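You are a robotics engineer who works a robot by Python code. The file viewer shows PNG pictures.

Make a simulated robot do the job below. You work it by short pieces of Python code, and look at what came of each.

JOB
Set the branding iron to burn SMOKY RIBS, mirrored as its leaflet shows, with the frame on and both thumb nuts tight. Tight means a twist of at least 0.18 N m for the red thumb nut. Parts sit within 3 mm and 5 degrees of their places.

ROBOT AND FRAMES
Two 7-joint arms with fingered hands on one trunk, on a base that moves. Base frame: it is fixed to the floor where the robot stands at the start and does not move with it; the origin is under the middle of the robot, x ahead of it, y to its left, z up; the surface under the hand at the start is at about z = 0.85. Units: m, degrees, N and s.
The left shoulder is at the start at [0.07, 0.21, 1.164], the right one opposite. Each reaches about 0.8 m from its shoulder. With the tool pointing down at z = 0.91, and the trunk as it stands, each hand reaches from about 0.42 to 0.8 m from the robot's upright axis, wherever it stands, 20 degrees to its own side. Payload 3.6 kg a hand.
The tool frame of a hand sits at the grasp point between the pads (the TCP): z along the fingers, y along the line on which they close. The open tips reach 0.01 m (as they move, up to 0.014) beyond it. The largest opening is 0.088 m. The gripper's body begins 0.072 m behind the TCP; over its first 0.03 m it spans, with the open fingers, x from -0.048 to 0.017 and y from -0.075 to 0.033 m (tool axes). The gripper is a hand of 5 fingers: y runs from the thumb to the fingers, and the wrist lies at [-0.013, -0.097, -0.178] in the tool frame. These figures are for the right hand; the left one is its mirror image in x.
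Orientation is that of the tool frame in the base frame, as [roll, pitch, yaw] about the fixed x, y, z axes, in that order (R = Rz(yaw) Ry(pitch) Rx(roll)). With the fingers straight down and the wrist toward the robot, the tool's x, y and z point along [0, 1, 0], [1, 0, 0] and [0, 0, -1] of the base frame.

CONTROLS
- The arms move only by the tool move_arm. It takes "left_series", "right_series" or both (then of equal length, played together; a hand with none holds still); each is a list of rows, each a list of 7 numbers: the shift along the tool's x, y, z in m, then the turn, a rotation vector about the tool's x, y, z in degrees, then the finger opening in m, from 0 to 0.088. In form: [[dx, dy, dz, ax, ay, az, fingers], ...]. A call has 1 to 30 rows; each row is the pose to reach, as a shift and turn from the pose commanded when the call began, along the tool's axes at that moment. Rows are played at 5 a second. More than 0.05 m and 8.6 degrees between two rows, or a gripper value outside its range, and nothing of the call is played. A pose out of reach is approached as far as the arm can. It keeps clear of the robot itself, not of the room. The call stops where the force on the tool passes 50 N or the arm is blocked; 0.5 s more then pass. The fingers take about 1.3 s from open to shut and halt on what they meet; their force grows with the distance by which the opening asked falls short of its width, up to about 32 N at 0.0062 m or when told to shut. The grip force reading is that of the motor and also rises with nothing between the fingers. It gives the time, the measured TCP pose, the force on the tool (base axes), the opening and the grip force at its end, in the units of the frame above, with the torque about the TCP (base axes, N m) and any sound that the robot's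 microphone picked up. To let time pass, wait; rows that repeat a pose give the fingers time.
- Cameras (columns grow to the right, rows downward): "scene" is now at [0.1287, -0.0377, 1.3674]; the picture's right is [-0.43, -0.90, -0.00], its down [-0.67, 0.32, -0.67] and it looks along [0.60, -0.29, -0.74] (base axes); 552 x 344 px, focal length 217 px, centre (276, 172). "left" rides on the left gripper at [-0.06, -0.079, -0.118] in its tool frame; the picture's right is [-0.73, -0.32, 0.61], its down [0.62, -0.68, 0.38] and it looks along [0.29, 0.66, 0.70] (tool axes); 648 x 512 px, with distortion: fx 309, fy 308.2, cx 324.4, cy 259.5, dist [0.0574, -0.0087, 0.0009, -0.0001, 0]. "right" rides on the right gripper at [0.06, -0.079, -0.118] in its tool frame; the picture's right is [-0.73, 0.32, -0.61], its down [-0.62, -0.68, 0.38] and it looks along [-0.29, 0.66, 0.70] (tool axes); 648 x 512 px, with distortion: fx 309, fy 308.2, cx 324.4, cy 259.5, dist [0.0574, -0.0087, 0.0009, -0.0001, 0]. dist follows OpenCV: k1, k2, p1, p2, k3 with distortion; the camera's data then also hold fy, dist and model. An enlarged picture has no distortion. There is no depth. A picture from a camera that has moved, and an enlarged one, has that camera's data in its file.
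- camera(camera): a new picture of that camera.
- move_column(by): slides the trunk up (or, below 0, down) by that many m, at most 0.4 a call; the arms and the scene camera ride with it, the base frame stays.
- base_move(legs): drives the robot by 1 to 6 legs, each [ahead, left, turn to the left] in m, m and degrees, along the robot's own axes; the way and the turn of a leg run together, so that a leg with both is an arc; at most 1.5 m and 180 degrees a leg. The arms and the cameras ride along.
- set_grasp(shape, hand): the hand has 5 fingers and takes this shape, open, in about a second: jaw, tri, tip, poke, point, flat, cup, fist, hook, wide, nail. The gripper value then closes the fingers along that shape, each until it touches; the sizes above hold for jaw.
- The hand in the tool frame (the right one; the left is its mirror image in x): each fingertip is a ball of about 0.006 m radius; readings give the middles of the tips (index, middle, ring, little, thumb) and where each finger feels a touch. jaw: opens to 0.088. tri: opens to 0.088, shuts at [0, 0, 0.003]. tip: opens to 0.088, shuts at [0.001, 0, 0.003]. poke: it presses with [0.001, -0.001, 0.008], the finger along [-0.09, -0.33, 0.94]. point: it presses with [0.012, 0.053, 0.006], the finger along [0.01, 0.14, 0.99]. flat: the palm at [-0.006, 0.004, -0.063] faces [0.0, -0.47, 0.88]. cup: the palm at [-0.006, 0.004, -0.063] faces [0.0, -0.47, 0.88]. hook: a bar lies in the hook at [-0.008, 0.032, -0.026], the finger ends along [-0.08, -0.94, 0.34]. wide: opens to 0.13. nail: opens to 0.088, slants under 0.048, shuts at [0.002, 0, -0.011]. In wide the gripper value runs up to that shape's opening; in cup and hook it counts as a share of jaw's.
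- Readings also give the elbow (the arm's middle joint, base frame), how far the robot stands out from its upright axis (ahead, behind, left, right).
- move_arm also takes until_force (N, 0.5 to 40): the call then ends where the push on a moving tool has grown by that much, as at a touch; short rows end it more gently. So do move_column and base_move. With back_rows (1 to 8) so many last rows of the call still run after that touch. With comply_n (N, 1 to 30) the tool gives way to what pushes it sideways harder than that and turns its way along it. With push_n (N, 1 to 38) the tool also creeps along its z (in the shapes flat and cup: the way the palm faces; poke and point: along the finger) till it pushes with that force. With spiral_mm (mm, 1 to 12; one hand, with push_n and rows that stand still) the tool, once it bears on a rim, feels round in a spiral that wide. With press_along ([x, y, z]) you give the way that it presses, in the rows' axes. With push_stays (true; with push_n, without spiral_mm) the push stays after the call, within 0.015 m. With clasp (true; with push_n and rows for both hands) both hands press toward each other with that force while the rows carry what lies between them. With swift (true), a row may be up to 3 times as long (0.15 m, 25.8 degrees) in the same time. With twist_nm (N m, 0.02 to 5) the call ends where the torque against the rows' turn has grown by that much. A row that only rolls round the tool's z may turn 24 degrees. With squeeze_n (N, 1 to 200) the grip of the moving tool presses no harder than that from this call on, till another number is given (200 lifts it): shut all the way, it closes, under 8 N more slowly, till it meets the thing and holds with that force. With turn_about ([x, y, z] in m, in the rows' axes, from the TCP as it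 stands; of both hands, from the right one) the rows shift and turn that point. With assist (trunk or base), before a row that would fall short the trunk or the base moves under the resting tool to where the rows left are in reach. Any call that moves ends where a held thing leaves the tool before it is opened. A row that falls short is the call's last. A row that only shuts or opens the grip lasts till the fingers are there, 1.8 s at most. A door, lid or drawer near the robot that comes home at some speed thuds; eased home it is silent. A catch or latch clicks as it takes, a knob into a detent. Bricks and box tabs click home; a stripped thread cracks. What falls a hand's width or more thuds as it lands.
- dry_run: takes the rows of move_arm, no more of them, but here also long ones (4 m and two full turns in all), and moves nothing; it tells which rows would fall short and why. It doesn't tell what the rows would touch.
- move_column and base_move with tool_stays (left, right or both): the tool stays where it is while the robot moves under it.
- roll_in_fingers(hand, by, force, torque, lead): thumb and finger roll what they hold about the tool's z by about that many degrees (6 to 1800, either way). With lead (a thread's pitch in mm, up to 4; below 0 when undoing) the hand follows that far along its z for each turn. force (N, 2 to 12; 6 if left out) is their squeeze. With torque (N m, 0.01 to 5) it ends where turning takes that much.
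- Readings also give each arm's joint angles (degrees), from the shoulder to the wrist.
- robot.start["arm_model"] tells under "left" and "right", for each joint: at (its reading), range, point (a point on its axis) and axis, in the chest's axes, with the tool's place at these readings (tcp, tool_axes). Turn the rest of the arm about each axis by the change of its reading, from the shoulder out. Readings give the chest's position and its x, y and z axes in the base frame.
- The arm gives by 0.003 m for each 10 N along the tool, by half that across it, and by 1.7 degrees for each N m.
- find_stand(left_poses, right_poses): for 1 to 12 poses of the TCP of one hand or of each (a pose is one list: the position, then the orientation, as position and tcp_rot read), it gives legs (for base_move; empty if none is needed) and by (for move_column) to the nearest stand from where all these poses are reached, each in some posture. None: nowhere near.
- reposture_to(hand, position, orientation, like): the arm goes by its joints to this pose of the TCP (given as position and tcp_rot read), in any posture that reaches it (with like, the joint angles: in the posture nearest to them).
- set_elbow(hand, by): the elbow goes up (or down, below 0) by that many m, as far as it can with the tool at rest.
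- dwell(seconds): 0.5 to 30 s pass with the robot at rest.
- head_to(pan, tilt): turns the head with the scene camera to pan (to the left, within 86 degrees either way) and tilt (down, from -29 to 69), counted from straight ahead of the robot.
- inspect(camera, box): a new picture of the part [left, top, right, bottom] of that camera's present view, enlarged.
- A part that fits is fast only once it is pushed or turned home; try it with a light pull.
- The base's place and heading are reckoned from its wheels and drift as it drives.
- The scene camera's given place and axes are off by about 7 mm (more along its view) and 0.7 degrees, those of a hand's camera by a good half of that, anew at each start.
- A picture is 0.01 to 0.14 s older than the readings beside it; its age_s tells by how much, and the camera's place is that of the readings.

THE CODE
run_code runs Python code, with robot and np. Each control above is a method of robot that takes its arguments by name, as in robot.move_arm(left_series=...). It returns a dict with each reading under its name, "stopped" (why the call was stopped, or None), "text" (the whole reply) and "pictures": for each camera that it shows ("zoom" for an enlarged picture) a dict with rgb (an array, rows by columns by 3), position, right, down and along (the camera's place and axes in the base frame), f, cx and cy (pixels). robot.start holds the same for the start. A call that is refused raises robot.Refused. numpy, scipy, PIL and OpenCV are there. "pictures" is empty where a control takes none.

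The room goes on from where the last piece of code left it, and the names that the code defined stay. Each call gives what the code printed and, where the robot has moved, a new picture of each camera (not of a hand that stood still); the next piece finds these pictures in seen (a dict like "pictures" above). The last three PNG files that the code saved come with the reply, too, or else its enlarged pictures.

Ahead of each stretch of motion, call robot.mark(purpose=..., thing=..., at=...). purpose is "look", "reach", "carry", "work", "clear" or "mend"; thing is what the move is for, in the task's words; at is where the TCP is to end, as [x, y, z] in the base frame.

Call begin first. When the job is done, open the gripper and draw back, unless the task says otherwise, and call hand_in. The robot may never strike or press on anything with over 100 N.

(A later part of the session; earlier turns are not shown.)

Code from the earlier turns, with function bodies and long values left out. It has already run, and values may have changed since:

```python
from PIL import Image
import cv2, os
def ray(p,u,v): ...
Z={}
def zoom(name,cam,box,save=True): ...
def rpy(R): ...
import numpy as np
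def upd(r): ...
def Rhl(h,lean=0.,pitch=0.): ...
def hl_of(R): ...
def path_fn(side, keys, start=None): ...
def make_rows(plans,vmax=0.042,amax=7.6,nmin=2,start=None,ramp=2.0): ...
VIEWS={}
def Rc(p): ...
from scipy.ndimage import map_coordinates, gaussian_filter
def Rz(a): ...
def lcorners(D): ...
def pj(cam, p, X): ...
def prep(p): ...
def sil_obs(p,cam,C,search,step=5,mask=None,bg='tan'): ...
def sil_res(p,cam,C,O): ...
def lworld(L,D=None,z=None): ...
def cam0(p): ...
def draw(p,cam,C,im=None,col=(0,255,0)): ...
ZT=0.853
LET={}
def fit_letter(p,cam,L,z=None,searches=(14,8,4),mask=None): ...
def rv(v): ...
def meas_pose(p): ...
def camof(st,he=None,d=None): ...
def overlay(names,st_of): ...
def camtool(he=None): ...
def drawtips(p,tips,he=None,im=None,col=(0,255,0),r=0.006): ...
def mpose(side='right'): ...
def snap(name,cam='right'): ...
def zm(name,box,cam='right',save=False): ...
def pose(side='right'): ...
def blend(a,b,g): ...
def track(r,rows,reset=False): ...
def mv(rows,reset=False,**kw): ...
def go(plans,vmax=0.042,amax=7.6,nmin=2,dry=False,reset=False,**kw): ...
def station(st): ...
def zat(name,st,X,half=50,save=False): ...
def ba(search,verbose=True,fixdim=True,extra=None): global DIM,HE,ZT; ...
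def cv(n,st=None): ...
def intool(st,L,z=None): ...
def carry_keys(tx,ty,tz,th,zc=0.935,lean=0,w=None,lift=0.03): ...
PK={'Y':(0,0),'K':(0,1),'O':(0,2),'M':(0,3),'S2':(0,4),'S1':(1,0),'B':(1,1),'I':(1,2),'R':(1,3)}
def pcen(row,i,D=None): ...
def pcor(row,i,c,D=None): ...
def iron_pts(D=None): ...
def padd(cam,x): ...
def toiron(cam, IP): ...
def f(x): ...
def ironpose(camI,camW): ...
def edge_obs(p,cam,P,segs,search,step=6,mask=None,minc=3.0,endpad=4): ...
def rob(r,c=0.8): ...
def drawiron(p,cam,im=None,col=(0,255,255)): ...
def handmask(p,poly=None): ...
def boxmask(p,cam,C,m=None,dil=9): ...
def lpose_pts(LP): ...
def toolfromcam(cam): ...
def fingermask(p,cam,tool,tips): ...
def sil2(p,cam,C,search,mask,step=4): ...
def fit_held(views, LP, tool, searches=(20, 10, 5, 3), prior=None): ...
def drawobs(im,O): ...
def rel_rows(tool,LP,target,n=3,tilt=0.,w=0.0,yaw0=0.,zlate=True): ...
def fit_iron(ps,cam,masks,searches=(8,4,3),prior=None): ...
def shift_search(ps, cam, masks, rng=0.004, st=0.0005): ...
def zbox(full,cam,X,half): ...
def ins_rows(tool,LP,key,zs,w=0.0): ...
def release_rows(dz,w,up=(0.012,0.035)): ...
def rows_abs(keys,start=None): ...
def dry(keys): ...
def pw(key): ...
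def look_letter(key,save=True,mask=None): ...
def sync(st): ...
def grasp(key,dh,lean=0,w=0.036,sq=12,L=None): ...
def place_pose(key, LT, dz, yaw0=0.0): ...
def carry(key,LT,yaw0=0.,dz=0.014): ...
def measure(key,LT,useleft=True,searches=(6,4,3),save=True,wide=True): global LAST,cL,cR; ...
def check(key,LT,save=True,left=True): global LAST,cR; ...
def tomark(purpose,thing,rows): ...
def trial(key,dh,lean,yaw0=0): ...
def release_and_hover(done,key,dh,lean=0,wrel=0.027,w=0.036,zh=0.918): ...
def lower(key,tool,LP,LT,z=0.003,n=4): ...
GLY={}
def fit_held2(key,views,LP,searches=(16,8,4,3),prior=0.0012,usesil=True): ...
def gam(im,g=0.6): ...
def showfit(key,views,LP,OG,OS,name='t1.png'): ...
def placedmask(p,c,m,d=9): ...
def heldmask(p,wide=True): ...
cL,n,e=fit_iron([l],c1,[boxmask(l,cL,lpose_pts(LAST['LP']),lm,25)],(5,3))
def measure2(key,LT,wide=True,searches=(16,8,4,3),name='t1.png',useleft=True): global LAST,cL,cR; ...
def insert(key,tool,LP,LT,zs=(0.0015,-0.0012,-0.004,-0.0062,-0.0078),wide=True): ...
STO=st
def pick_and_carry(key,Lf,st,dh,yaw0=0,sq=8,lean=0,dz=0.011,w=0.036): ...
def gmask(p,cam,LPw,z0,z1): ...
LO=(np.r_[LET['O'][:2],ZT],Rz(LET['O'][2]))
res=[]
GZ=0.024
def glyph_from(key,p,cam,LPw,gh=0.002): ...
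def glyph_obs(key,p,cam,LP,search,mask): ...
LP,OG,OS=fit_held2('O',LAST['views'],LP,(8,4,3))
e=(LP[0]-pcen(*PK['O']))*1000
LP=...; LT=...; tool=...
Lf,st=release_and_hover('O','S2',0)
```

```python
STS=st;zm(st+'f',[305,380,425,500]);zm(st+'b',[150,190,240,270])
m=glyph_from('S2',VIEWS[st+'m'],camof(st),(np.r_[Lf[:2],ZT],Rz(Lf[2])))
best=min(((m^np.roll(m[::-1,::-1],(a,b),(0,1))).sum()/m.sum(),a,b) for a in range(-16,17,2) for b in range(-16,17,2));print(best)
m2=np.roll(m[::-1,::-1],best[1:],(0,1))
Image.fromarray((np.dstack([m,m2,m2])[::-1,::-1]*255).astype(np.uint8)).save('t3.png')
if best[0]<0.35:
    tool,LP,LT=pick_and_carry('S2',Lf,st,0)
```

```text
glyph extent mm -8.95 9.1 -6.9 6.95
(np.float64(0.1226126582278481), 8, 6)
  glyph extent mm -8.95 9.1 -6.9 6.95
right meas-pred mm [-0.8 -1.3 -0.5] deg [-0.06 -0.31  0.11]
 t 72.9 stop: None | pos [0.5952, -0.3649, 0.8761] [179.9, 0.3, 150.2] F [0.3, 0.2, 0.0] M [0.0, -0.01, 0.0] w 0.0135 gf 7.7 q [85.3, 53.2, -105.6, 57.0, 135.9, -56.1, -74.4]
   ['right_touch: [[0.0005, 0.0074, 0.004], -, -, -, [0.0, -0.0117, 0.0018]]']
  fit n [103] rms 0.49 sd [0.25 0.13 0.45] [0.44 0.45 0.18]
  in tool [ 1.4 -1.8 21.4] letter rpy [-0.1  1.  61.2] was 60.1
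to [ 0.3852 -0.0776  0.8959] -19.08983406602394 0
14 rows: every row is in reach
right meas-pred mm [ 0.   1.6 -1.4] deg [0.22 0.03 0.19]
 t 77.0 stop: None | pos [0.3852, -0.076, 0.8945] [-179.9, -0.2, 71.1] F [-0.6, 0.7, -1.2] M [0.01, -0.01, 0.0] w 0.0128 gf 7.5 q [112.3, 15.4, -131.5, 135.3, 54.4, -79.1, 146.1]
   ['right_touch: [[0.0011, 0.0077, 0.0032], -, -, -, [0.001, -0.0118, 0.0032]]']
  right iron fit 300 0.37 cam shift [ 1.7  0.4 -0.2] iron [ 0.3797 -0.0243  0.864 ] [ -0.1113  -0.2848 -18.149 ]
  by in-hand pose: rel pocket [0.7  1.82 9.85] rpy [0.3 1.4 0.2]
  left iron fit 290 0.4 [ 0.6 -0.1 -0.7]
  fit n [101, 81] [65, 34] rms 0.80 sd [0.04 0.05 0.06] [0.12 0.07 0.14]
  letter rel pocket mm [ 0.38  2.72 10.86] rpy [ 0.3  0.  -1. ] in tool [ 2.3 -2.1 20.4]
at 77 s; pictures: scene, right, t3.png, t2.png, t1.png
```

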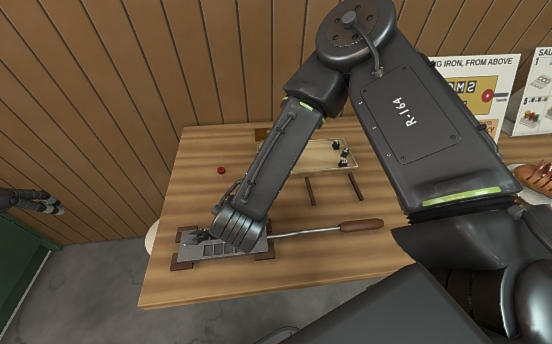

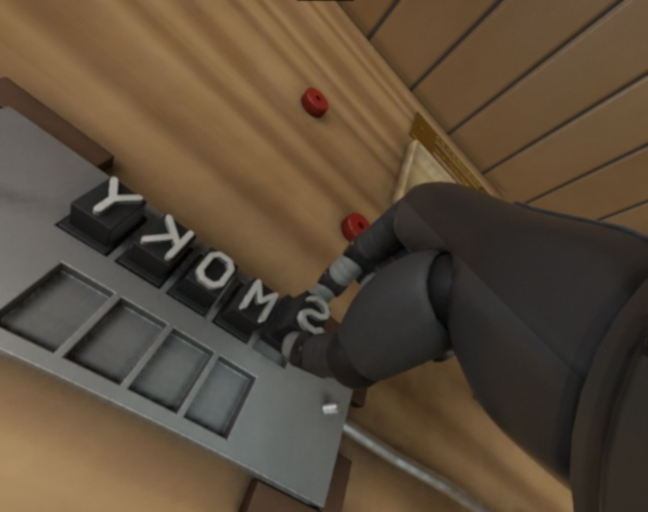

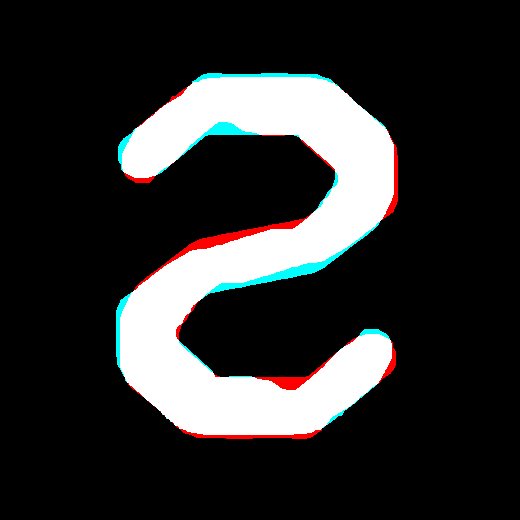

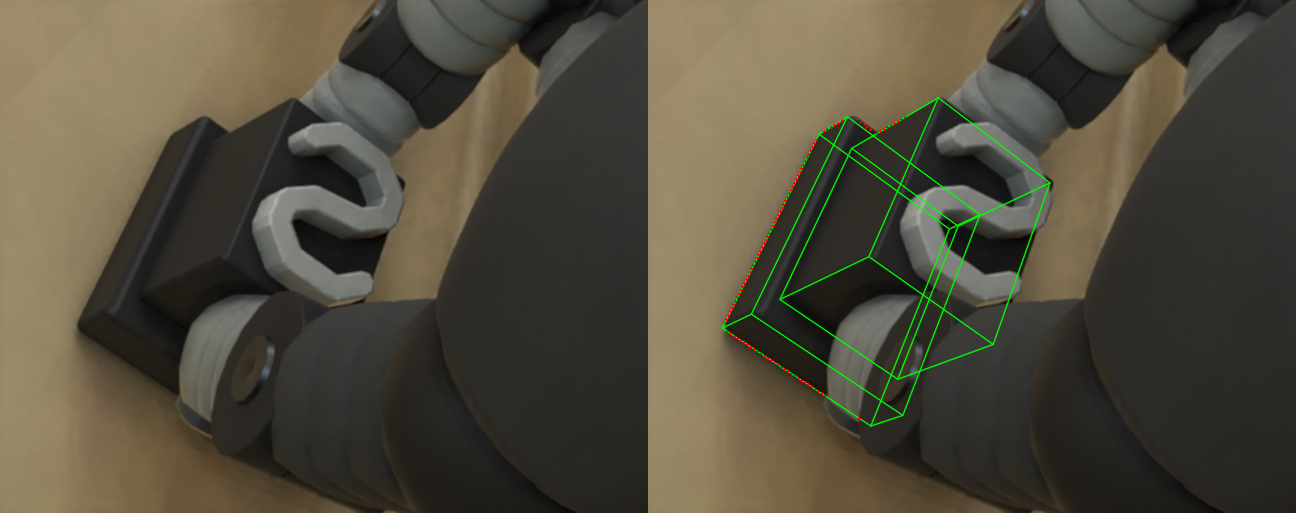

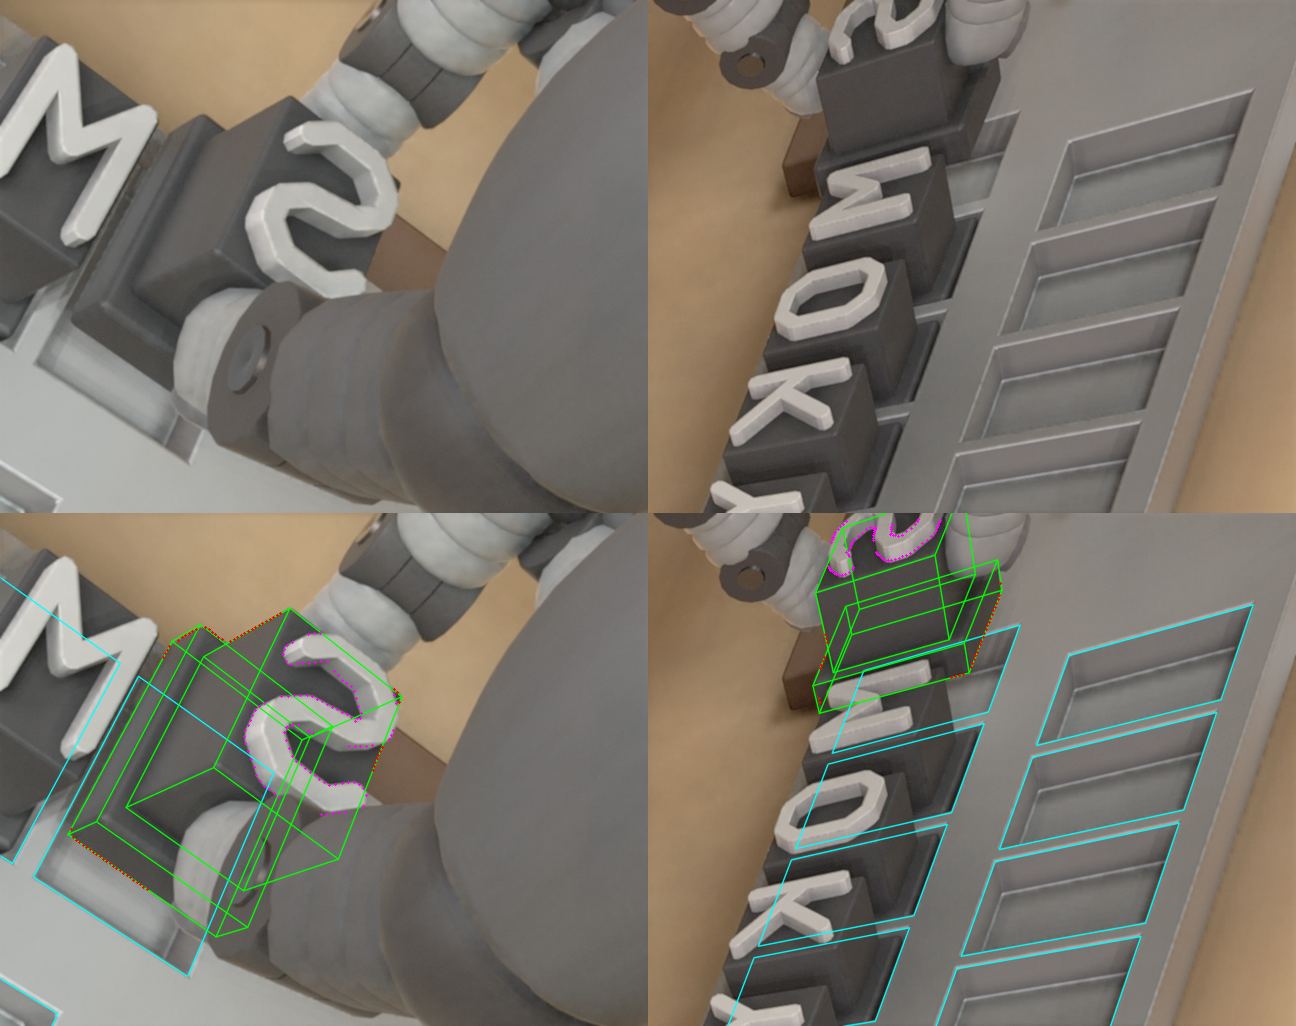

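```python
def seat(key,tool,LP,LT,wide=True):
    e=(LP[0]-pcen(*PK[key]))*1000;yaw=(rpy(LP[1])[2]+90)%180-90
    for it in range(2):
        if abs(e[0])<1.4 and abs(e[1])<1.4 and abs(yaw)<2.5: break
        rows=rel_rows(tool,LP,pcen(*PK[key])+[0,0,0.0035],3);tomark('carry','letter '+key[0],rows);mv(rows)
        tool,LP,LT=measure2(key,LT,wide,name='t2.png');e=(LP[0]-pcen(*PK[key]))*1000;yaw=(rpy(LP[1])[2]+90)%180-90
        if not(abs(e[0])<1.6 and abs(e[1])<1.6 and abs(yaw)<3): return tool,LP,LT
    zs=[z for z in (0.008,0.0045,0.0015,-0.0012,-0.004,-0.006,-0.0075) if z<LP[0][2]-0.001]
    return insert(key,tool,LP,LT,zs,wide)
tool,LP,LT=seat('S2',tool,LP,LT)
```

```text
right meas-pred mm [ 1.1 -0.4  1. ] deg [ 0.05 -0.04 -0.25]
 t 77.9 stop: None | pos [0.3852, -0.0801, 0.8892] [-180.0, -0.1, 71.7] F [-0.4, 0.4, -0.7] M [-0.04, -0.01, 0.01] w 0.0128 gf 8.0 q [114.4, 13.4, -134.7, 135.8, 53.6, -76.1, 148.4]
   ['right_touch: [[0.0011, 0.0085, 0.0036], -, -, -, [0.0014, -0.0122, 0.0022]]']
  right iron fit 296 0.41 cam shift [ 1.5 -0.2 -0. ] iron [ 0.3801 -0.0236  0.8639] [ -0.1354  -0.3212 -17.9598]
  by in-hand pose: rel pocket [ 0.39 -1.53  4.1 ] rpy [ 0.3  0.  -0.3]
  left iron fit 280 0.42 [-0.1 -0.   0.3]
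  fit n [104, 101] [82, 32] rms 0.77 sd [0.03 0.03 0.05] [0.09 0.07 0.12]
  letter rel pocket mm [ 0.27 -1.43  4.35] rpy [ 0.3 -0.  -0.4] in tool [ 2.4 -2.2 20.1]
right meas-pred mm [1.  0.2 0.1] deg [ 0.01  0.19 -0.2 ]
 t 78.8 stop: None | pos [0.3855, -0.0782, 0.8877] [-179.8, 0.0, 72.1] F [1.2, 0.8, -0.5] M [0.01, 0.01, 0.02] w 0.0128 gf 8.3 q [114.3, 13.2, -134.8, 135.6, 53.3, -75.9, 148.0]
   ['right_touch: [[0.0006, 0.0081, 0.0047], -, -, -, [0.0011, -0.0126, 0.003]]']
  right iron fit 296 0.4 cam shift [ 1.7 -0.6  0. ] iron [ 0.38   -0.0231  0.8638] [ -0.0667  -0.3039 -18.0476]
  by in-hand pose: rel pocket [ 0.43 -0.26  3.48] rpy [0.2 0.  0.1]
  left iron fit 274 0.42 [-0.4 -0.1 -0.2]
  fit n [103, 105] [67, 33] rms 0.79 sd [0.03 0.04 0.05] [0.12 0.07 0.14]
  letter rel pocket mm [ 0.4  -0.27  3.55] rpy [ 0.1 -0.   0. ] in tool [ 2.4 -2.3 20. ]
right meas-pred mm [-0.   0.9  0.5] deg [-0.02  0.05 -0.13]
 t 80.1 stop: None | pos [0.3844, -0.0771, 0.877] [-179.9, 0.0, 72.1] F [0.1, -0.2, 2.5] M [-0.01, -0.02, 0.02] w 0.0128 gf 8.2 q [112.3, 12.5, -135.5, 134.7, 51.7, -76.4, 149.0]
   ['right_touch: [[0.0011, 0.0079, 0.0039], -, -, -, [0.0005, -0.0119, 0.0033]]']
  right iron fit 279 0.37 cam shift [ 1.2 -0.7  0. ] iron [ 0.3804 -0.0231  0.8638] [ -0.0476  -0.285  -18.0796]
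  by in-hand pose: rel pocket [-0.59  0.24 -7.21] rpy [ 0.1 -0.1  0. ]
  left iron fit 260 0.42 [-0.2 -0.  -0. ]
  fit n [98, 96] [20, 8] rms 0.78 sd [0.11 0.09 0.06] [0.21 0.21 0.22]
  letter rel pocket mm [-0.8   0.19 -7.  ] rpy [0.1 0.7 0.1] in tool [ 2.3 -2.5 19.8]
at 80 s; pictures: scene, right, t2.png, t1.png
```

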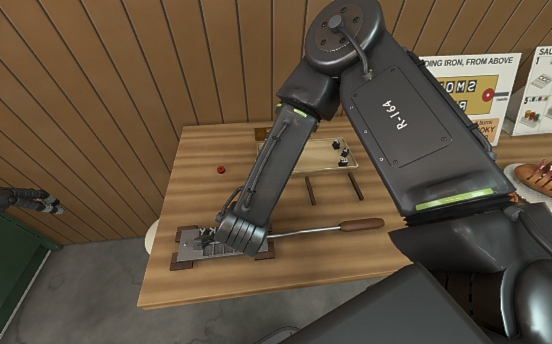

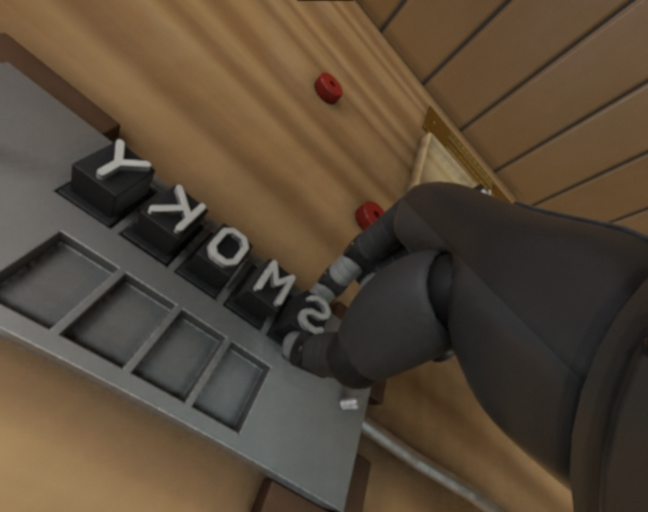

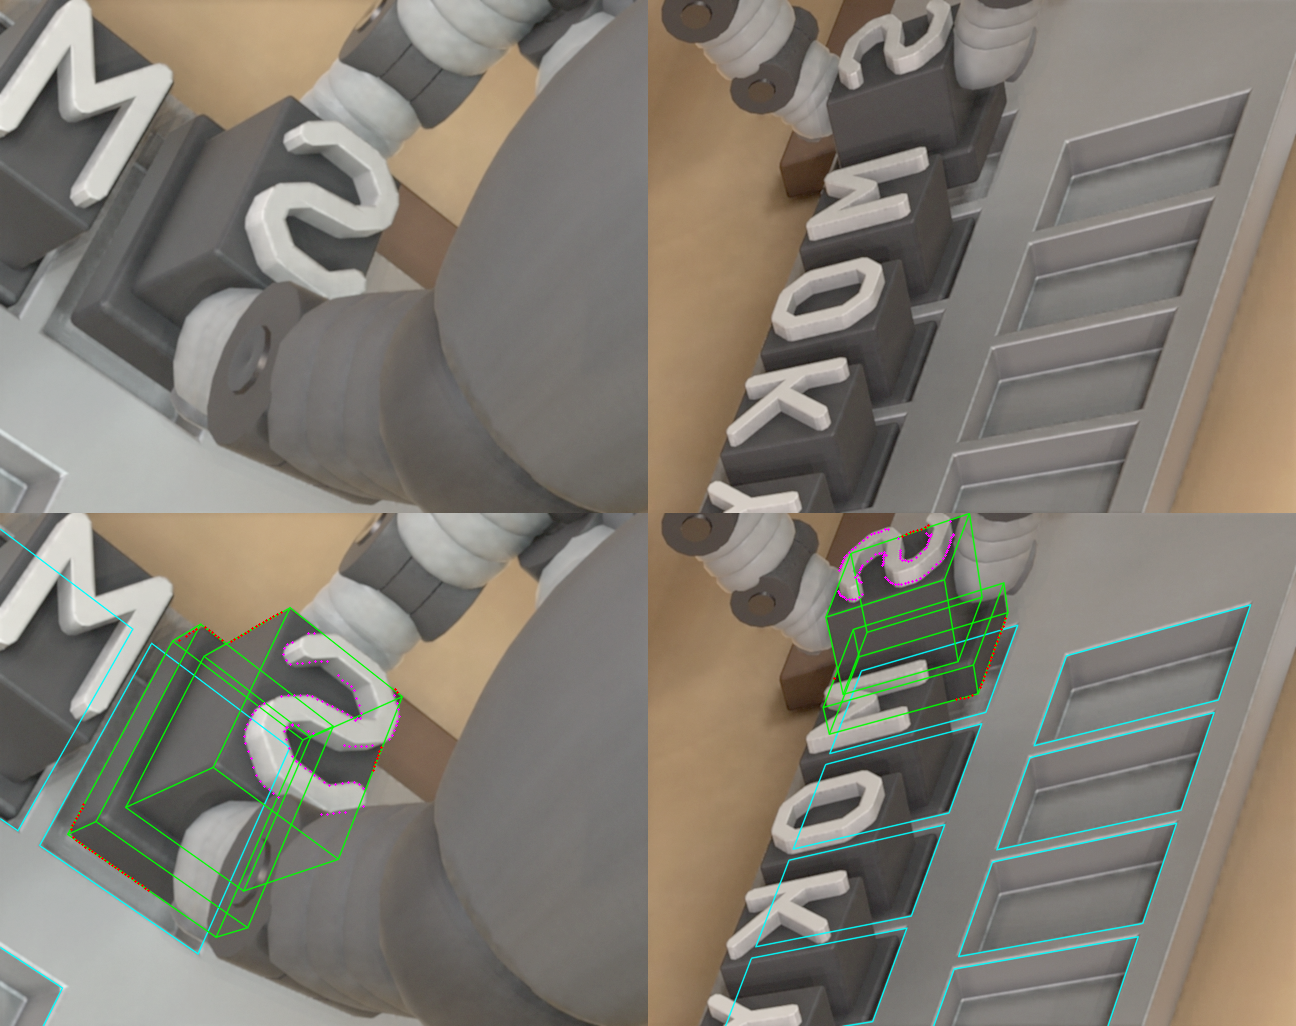

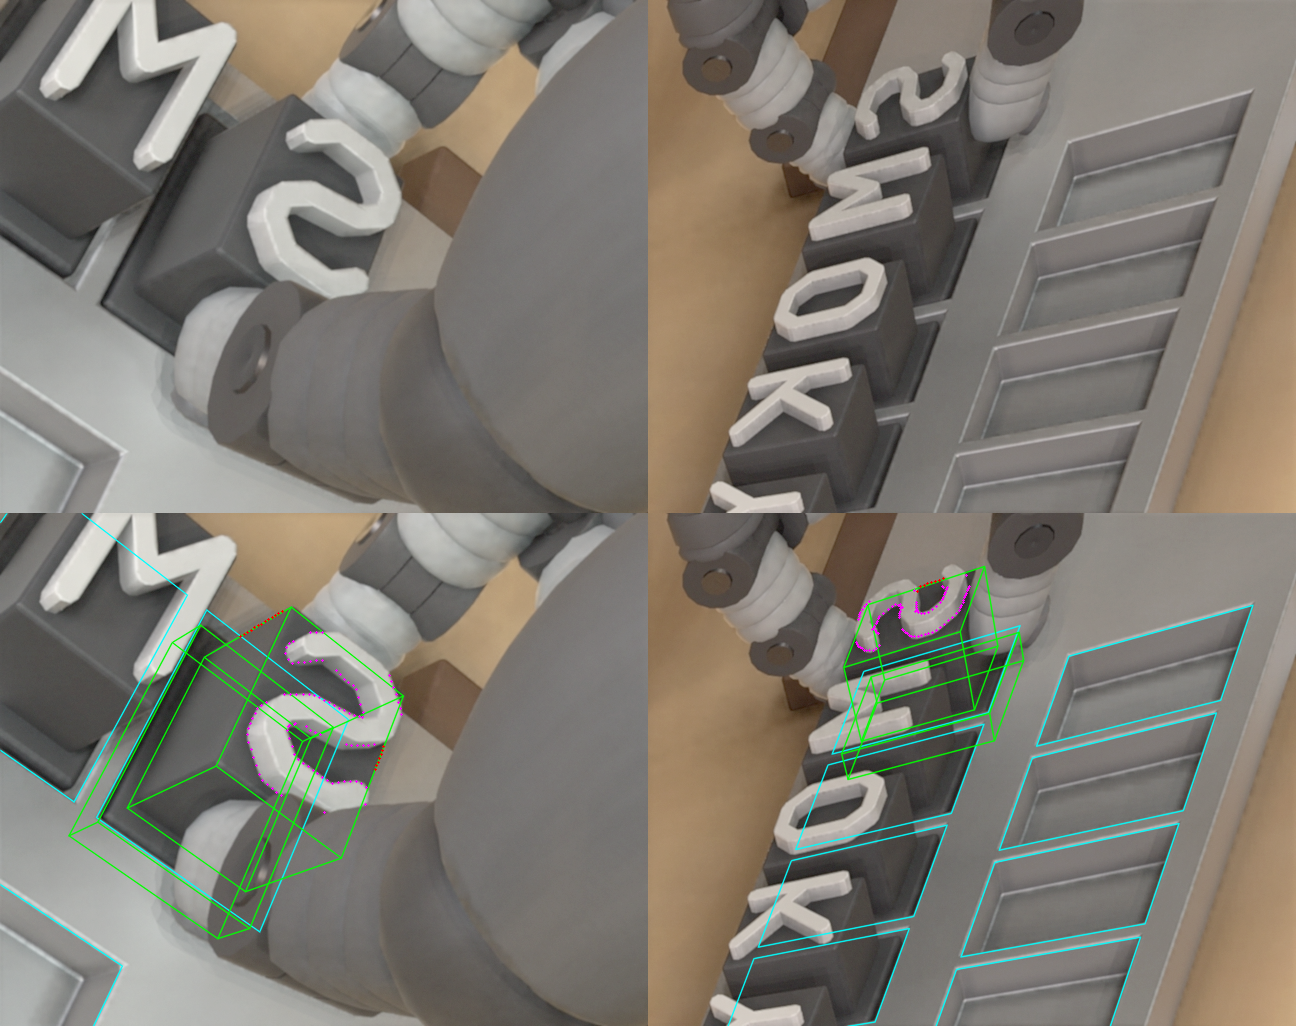

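```python
l=VIEWS[LAST['st']+'l']
def cvi(p,cam):
    q=dict(p);q['position']=cam[0];q['right'],q['down'],q['along']=cam[1].T;return q
def ony(p,u,v,y):
    o,d=ray(p,u,v);return o+d*(y-o[1])/d[1]
q=cvi(l,cL);c=LP[0]
for nm,u,v,dy in [('DIP centre',787-648,140,0.006),('DIP outer',757-648,135,0.006),('PIP centre',715-648,68,0.007),('PIP outer',682-648,66,0.007),('thumb joint',1034-648,28,0.007),('thumb joint outer',1082-648,20,0.004),('thumb outer',1049-648,95,0.0)]:
    print(nm,np.round((ony(q,u,v,c[1]+dy)-c)*1000,1))
zm('lx',zbox(VIEWS[LAST['st']+'L'],cL,pcen(0,4)+[0.005,0,0.01],42),'left');Image.fromarray(gam(VIEWS['lx']['rgb'])).save('t1.png')
trial('S1',0,0);trial('I',0,0);trial('B',90,0);trial('R',90,0)
trial('S1',90,0);trial('I',90,0);trial('B',180,0);trial('R',180,0);trial('B',0,0)
```

```text
DIP centre [19.9  6.  28. ]
DIP outer [24.9  6.  30.9]
PIP centre [28.6  7.  47.6]
PIP outer [34.1  7.  50.2]
thumb joint [-22.5   7.   35.4]
thumb joint outer [-28.6   4.   31.9]
thumb outer [-21.3  -0.   16.8]
S1 pick -10 place -21 lean 0: every row is in reach
I pick -60 place -21 lean 0: every row is in reach
B pick 12 place 69 lean 0: every row is in reach
R pick -19 place 69 lean 0: every row is in reach
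S1 pick 80 place 69 lean 0: every row is in reach
I pick 30 place 69 lean 0: every row is in reach
B pick 102 place 159 lean 0: every row is in reach
R pick 71 place 159 lean 0: every row is in reach
B pick -78 place -21 lean 0: every row is in reach
at 80 s; pictures: scene, t1.png
```

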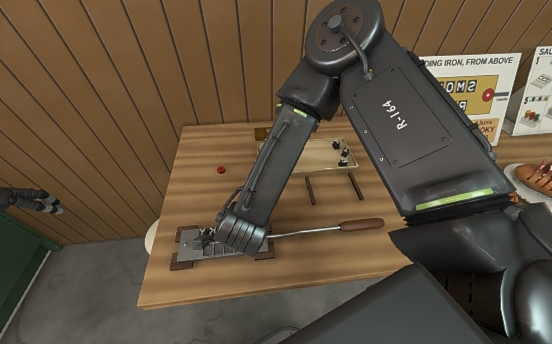

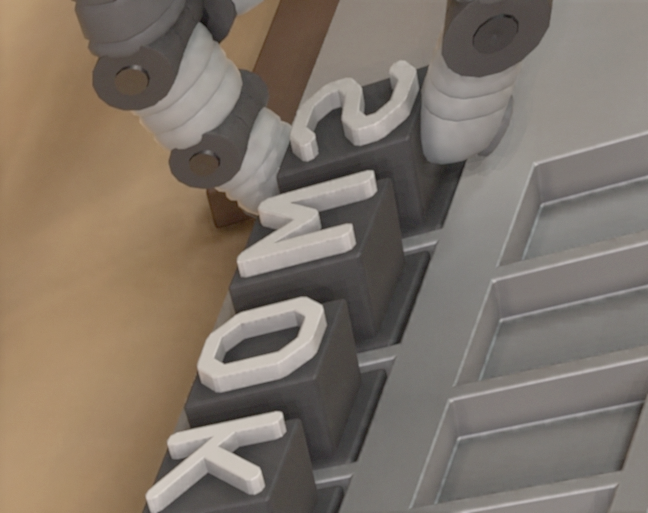

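```python
Lf,st=release_and_hover('S2','B',90,w=0.033)
zoom('s8','scene',[190,205,270,262],False);Image.fromarray(Z['s8']['rgb']).save('t2.png')
```

```text
right meas-pred mm [ 0.4  0.  -0.4] deg [ 0.01  0.14 -0.01]
 t 81.5 stop: None | pos [0.3848, -0.0778, 0.8762] [-179.8, 0.0, 72.2] F [-1.3, 0.8, -0.9] M [-0.01, 0.02, -0.05] w 0.0255 gf 0.0 q [112.2, 12.5, -135.6, 134.6, 51.5, -76.3, 149.0]
right meas-pred mm [ 0.7 -0.8  0.1] deg [ 0.14 -0.18 -0.29]
 t 84.8 stop: None | pos [0.5521, -0.303, 0.9181] [179.8, -0.1, 101.6] F [0.2, 0.0, 0.2] M [0.01, 0.01, 0.01] w 0.0287 gf 0.1 q [106.8, 64.8, -123.8, 104.5, 67.8, -38.5, 40.6]
   B fit [  0.5504  -0.3027 -78.0728] 115 0.23 change [-0.9 -0.5  0. ] in tool (array([ 0.0001, -0.0016,  0.0622]), np.float64(-89.83479973008156))
at 85 s; pictures: scene, right, t1.png, t2.png
```

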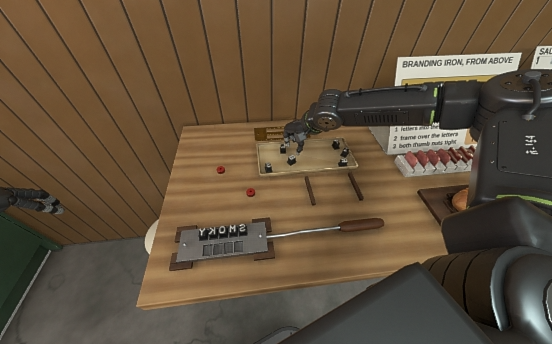

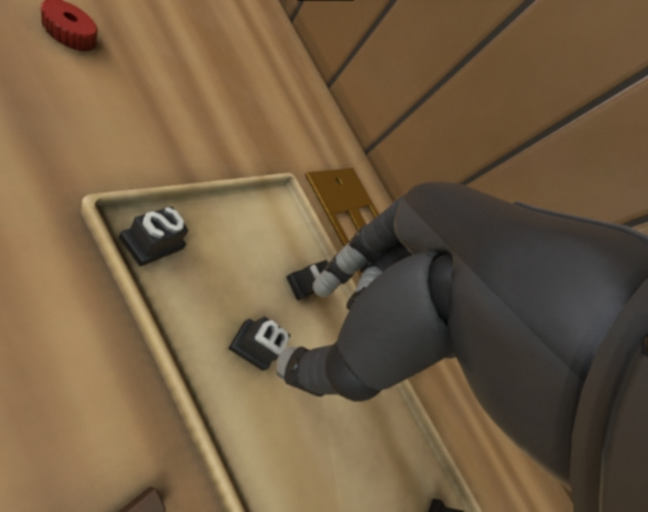

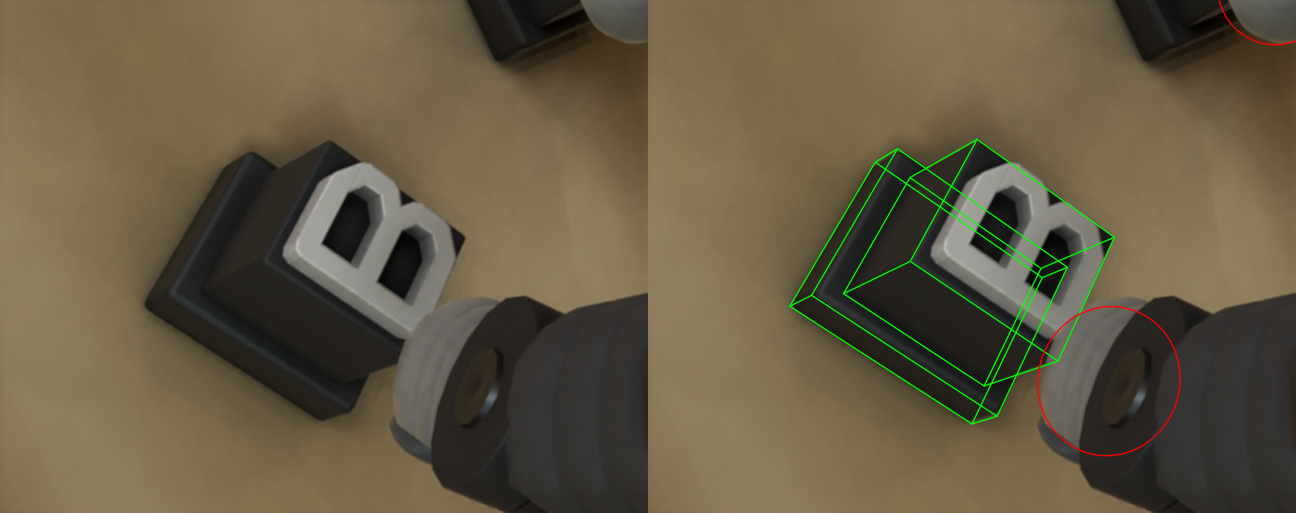

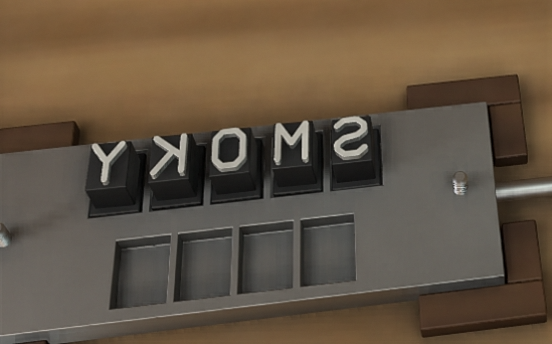

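```python
tool,LP,LT=pick_and_carry('B',Lf,st,90,w=0.033)
```

```text
glyph extent mm -9.05 9.55 -7.6 6.95
right meas-pred mm [-1.4  2.4  0.6] deg [ 0.12 -0.08 -0.33]
 t 87.6 stop: None | pos [0.5491, -0.3008, 0.8772] [179.9, -0.1, 101.6] F [-0.5, -0.3, 0.6] M [0.02, 0.0, 0.0] w 0.0086 gf 7.9 q [100.7, 63.7, -123.7, 103.1, 60.9, -34.5, 45.7]
   ['right_touch: [[0.0012, 0.0054, 0.0043], -, -, -, [0.0007, -0.0114, 0.0027]]']
  fit n [58] rms 0.80 sd [0.36 0.2  0.62] [0.78 0.77 0.33]
  in tool [ 1.2  0.8 21.4] letter rpy [  5.7   8.4 -67.6] was -78.1
to [ 0.3671 -0.0077  0.8959] 61.335066451302524 0
12 rows: every row is in reach
right meas-pred mm [-2.1 -0.7 -0.4] deg [ 0.03 -0.36 -0.03]
 t 91.3 stop: None | pos [0.365, -0.0084, 0.8955] [179.8, 0.3, 151.3] F [-0.5, 0.2, 0.5] M [0.0, -0.03, -0.03] w 0.0094 gf 7.7 q [96.0, 36.8, -116.2, 132.8, 46.5, -43.3, 53.5]
   ['right_touch: [[0.0016, 0.005, 0.0039], -, -, -, [0.0006, -0.0112, 0.0025]]']
  right iron fit 213 0.36 cam shift [-1.2  0.2 -0.4] iron [ 0.3821 -0.0244  0.864 ] [  0.1119  -0.0386 -18.2065]
  by in-hand pose: rel pocket [-2.18 -0.55 10.24] rpy [5.6 8.3 0.1]
  left iron fit 179 0.42 [ 0.1  0.3 -0.3]
  fit n [97, 58] [87, 96] rms 0.88 sd [0.02 0.03 0.02] [0.13 0.07 0.14]
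  letter rel pocket mm [-1.66 -5.59 10.1 ] rpy [ -3.6   1.  -11.7] in tool [-0.2 -4.  21.5]
at 91 s; pictures: scene, right, t2.png, t1.png
```

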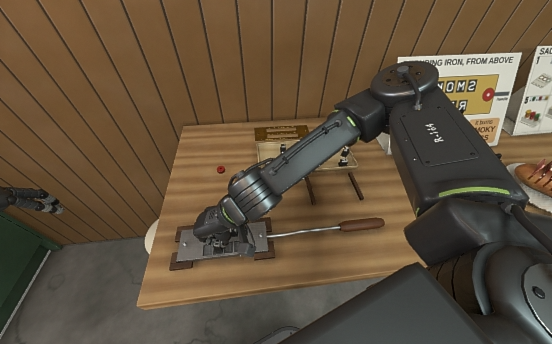

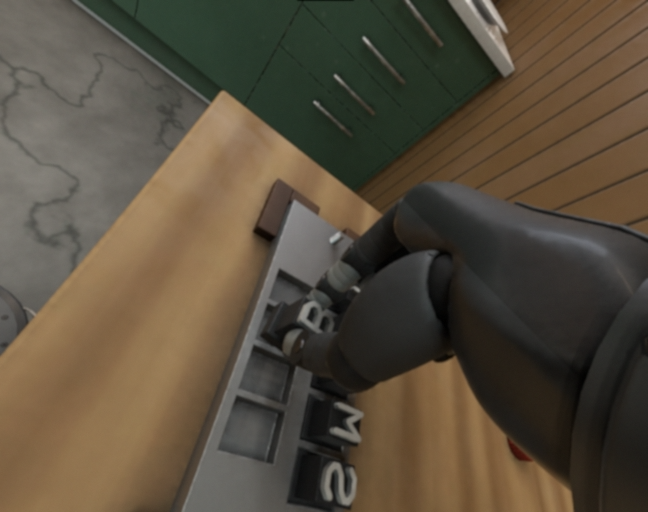

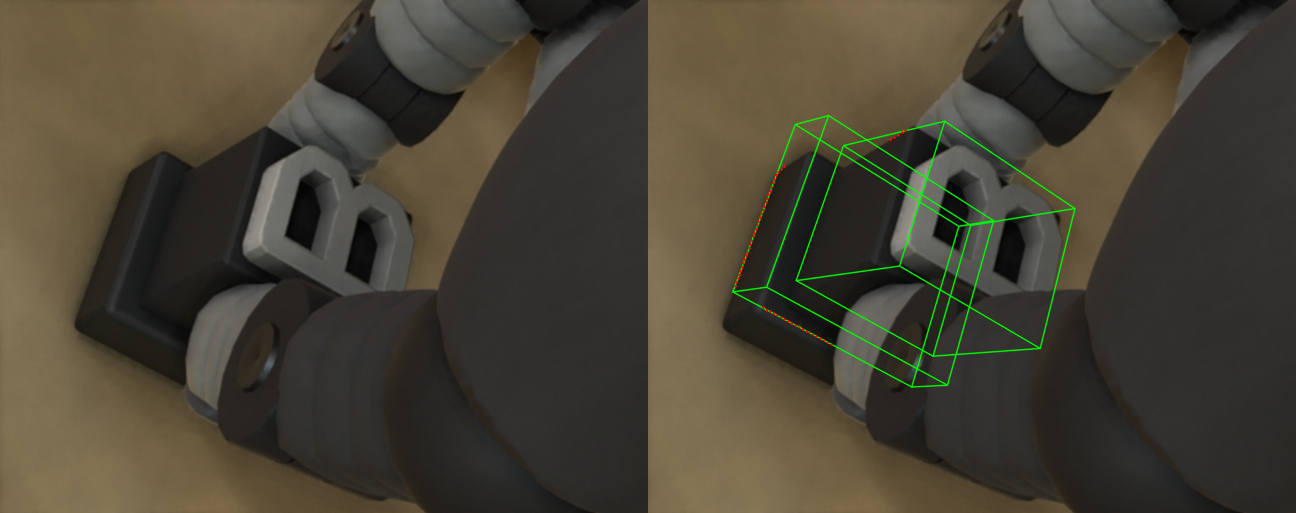

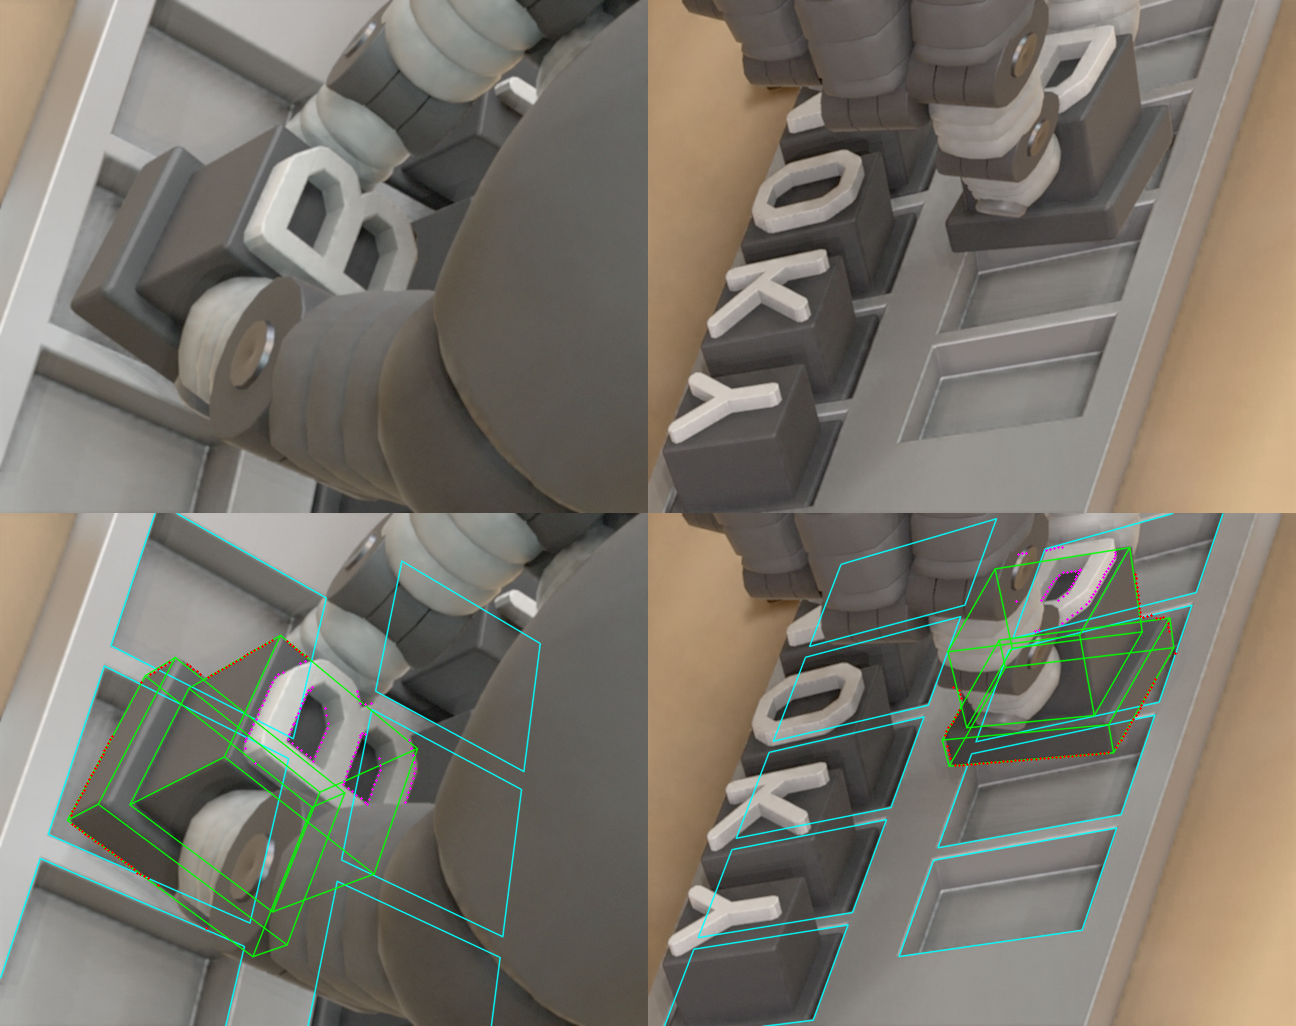

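```python
rows=rel_rows(tool,LP,pcen(*PK['B'])+[0,0,0.004],4,tilt=0.6);tomark('carry','letter B',rows);mv(rows)
tool,LP,LT=measure2('B',LT,False,name='t2.png')
e=(LP[0]-pcen(*PK['B']))*1000;yaw=rpy(LP[1])[2]
if abs(e[0])<1.6 and abs(e[1])<1.6 and abs(yaw)<3:
    tool,LP,LT=insert('B',tool,LP,LT,(0.002,-0.0012,-0.004,-0.006,-0.0075),False)
```

```text
right meas-pred mm [-0.5  1.5 -0.5] deg [-0.28  0.19 -0.08]
 t 92.4 stop: None | pos [0.3682, -0.002, 0.8894] [178.1, 0.6, 162.9] F [-0.1, 0.6, -0.3] M [-0.02, 0.04, 0.0] w 0.0088 gf 7.7 q [98.8, 36.0, -120.6, 129.0, 53.1, -31.5, 38.3]
   ['right_touch: [[0.0005, 0.0051, 0.0035], -, -, -, [0.0003, -0.0108, 0.0025]]']
  right iron fit 221 0.32 cam shift [-0.9  0.1 -0.5] iron [ 0.3817 -0.0237  0.8642] [  0.2146   0.0359 -18.0766]
  by in-hand pose: rel pocket [0.63 0.17 3.84] rpy [-1.7  0.5 -0.2]
  left iron fit 184 0.41 [ 0.3  0.1 -0.6]
  fit n [106, 51] [87, 84] rms 0.78 sd [0.02 0.03 0.03] [0.09 0.06 0.14]
  letter rel pocket mm [1.78 0.53 3.78] rpy [-0.4 -0.4  5.9] in tool [-1.4 -3.7 21.6]
at 92 s; pictures: scene, right, t2.png
```

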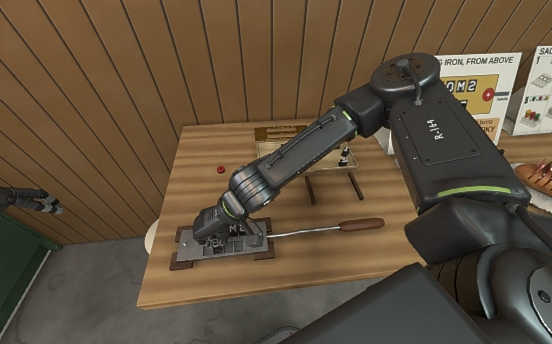

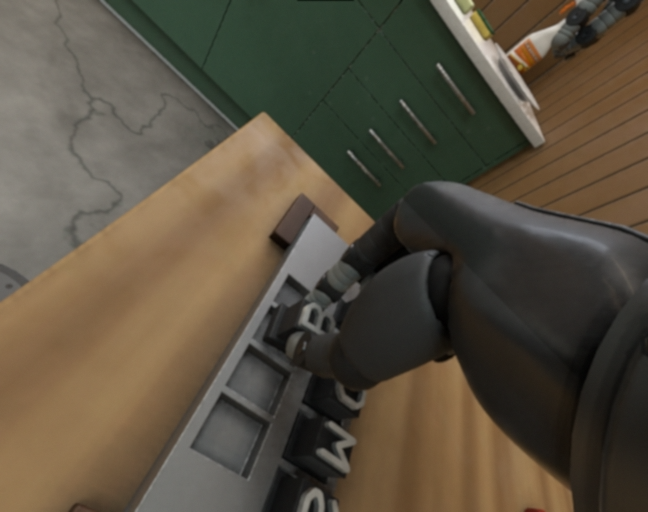

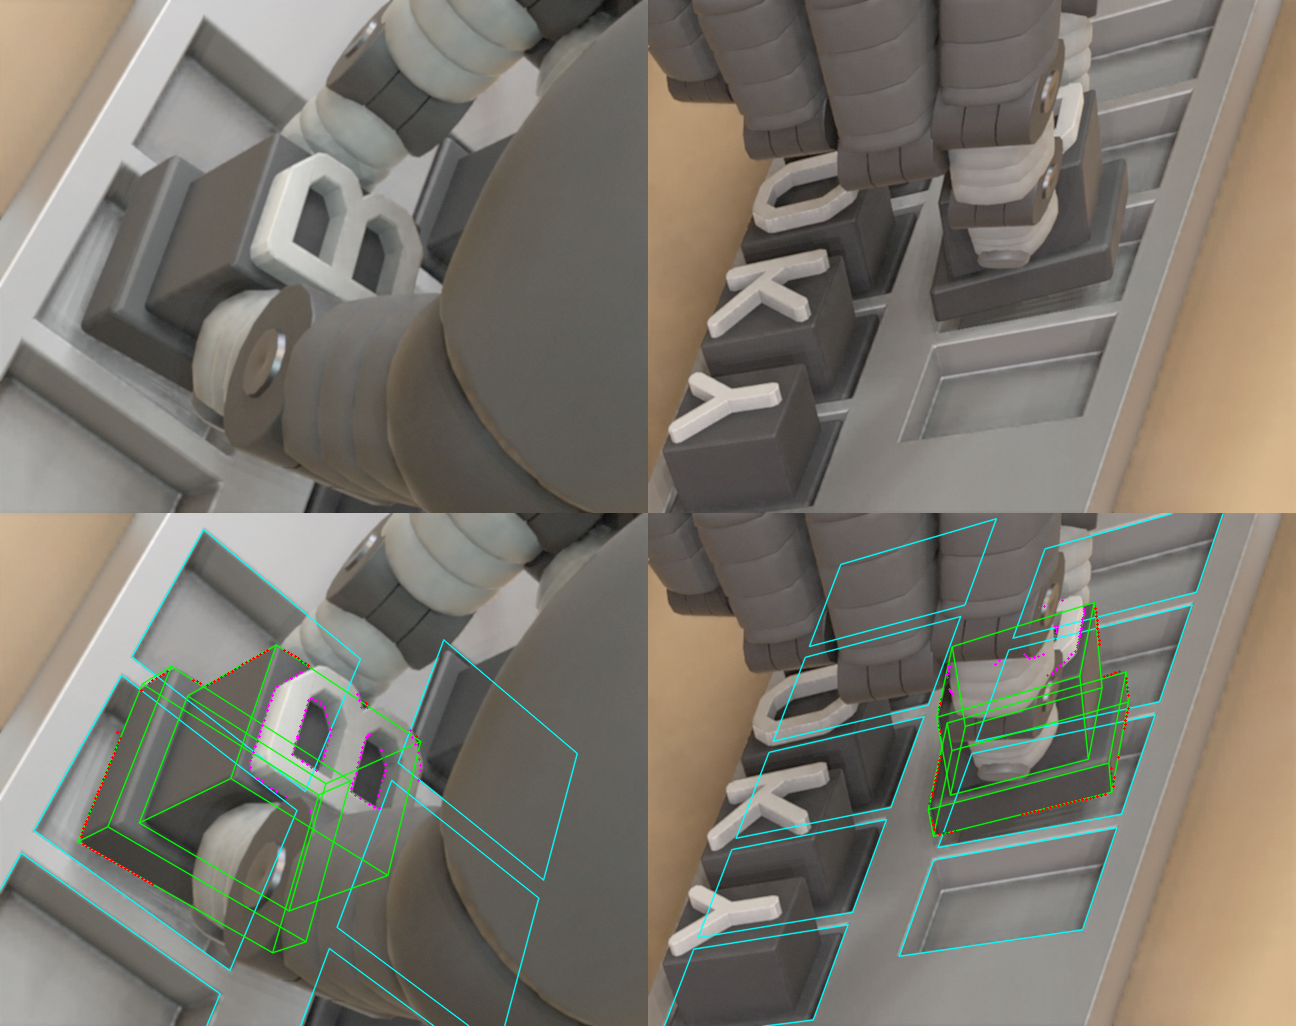

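```python
rows=rel_rows(tool,LP,pcen(*PK['B'])+[0,0,0.003],4,zlate=False);tomark('carry','letter B',rows);mv(rows)
tool,LP,LT=measure2('B',LT,False,name='t2.png')
e=(LP[0]-pcen(*PK['B']))*1000;yaw=rpy(LP[1])[2]
if abs(e[0])<1.6 and abs(e[1])<1.6 and abs(yaw)<3:
    tool,LP,LT=insert('B',tool,LP,LT,(0.0015,-0.0012,-0.004,-0.006,-0.0075),False)
```

```text
right meas-pred mm [-0.4  0.5  0.3] deg [ 0.02 -0.06  0.35]
 t 93.5 stop: None | pos [0.3667, -0.0026, 0.8893] [177.8, 0.7, 157.4] F [0.6, 0.7, -0.6] M [-0.03, -0.04, 0.0] w 0.0087 gf 8.3 q [95.2, 37.3, -117.3, 130.9, 47.2, -37.4, 46.0]
   ['right_touch: [[0.0, 0.0051, 0.0046], -, -, -, [-0.0003, -0.0116, 0.0034]]']
  right iron fit 194 0.35 cam shift [ 0.1 -0.9 -0.6] iron [ 0.3814 -0.0232  0.8643] [  0.0985  -0.0511 -18.3778]
  by in-hand pose: rel pocket [ 0.52 -0.42  3.14] rpy [-0.2 -0.3  0.5]
  left iron fit 164 0.4 [ 0.4 -0.  -0.2]
  fit n [108, 46] [93, 91] rms 0.77 sd [0.02 0.03 0.03] [0.1  0.06 0.14]
  letter rel pocket mm [ 0.31 -0.36  3.05] rpy [-0.1 -0.2 -0.5] in tool [-1.2 -3.7 21.7]
right meas-pred mm [-0.5 -0.7  0.4] deg [ 0.02 -0.05 -0.19]
 t 94.9 stop: None | pos [0.3663, -0.0032, 0.8789] [177.8, 0.7, 157.4] F [0.4, -0.2, 3.1] M [-0.01, 0.04, 0.06] w 0.0083 gf 8.0 q [93.3, 37.0, -117.4, 130.0, 45.2, -37.3, 46.3]
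   ['right_touch: [[0.0016, 0.0045, 0.0044], -, -, -, [-0.0002, -0.0107, 0.0023]]']
  right iron fit 150 0.33 cam shift [ 0.2 -0.3 -0.7] iron [ 0.3809 -0.0236  0.8643] [  0.0289  -0.0637 -18.131 ]
  by in-hand pose: rel pocket [ 0.38  0.2  -7.52] rpy [ 0.  -0.2 -0.4]
  left iron fit 121 0.36 [ 0.  -0.  -0.2]
  fit n [101, 49] [24, 12] rms 0.82 sd [0.06 0.11 0.05] [0.25 0.16 0.26]
  letter rel pocket mm [-0.23 -0.29 -7.27] rpy [-0.8  0.5 -1.7] in tool [-0.6 -4.2 21.4]
at 95 s; pictures: scene, right, t2.png, t1.png
```

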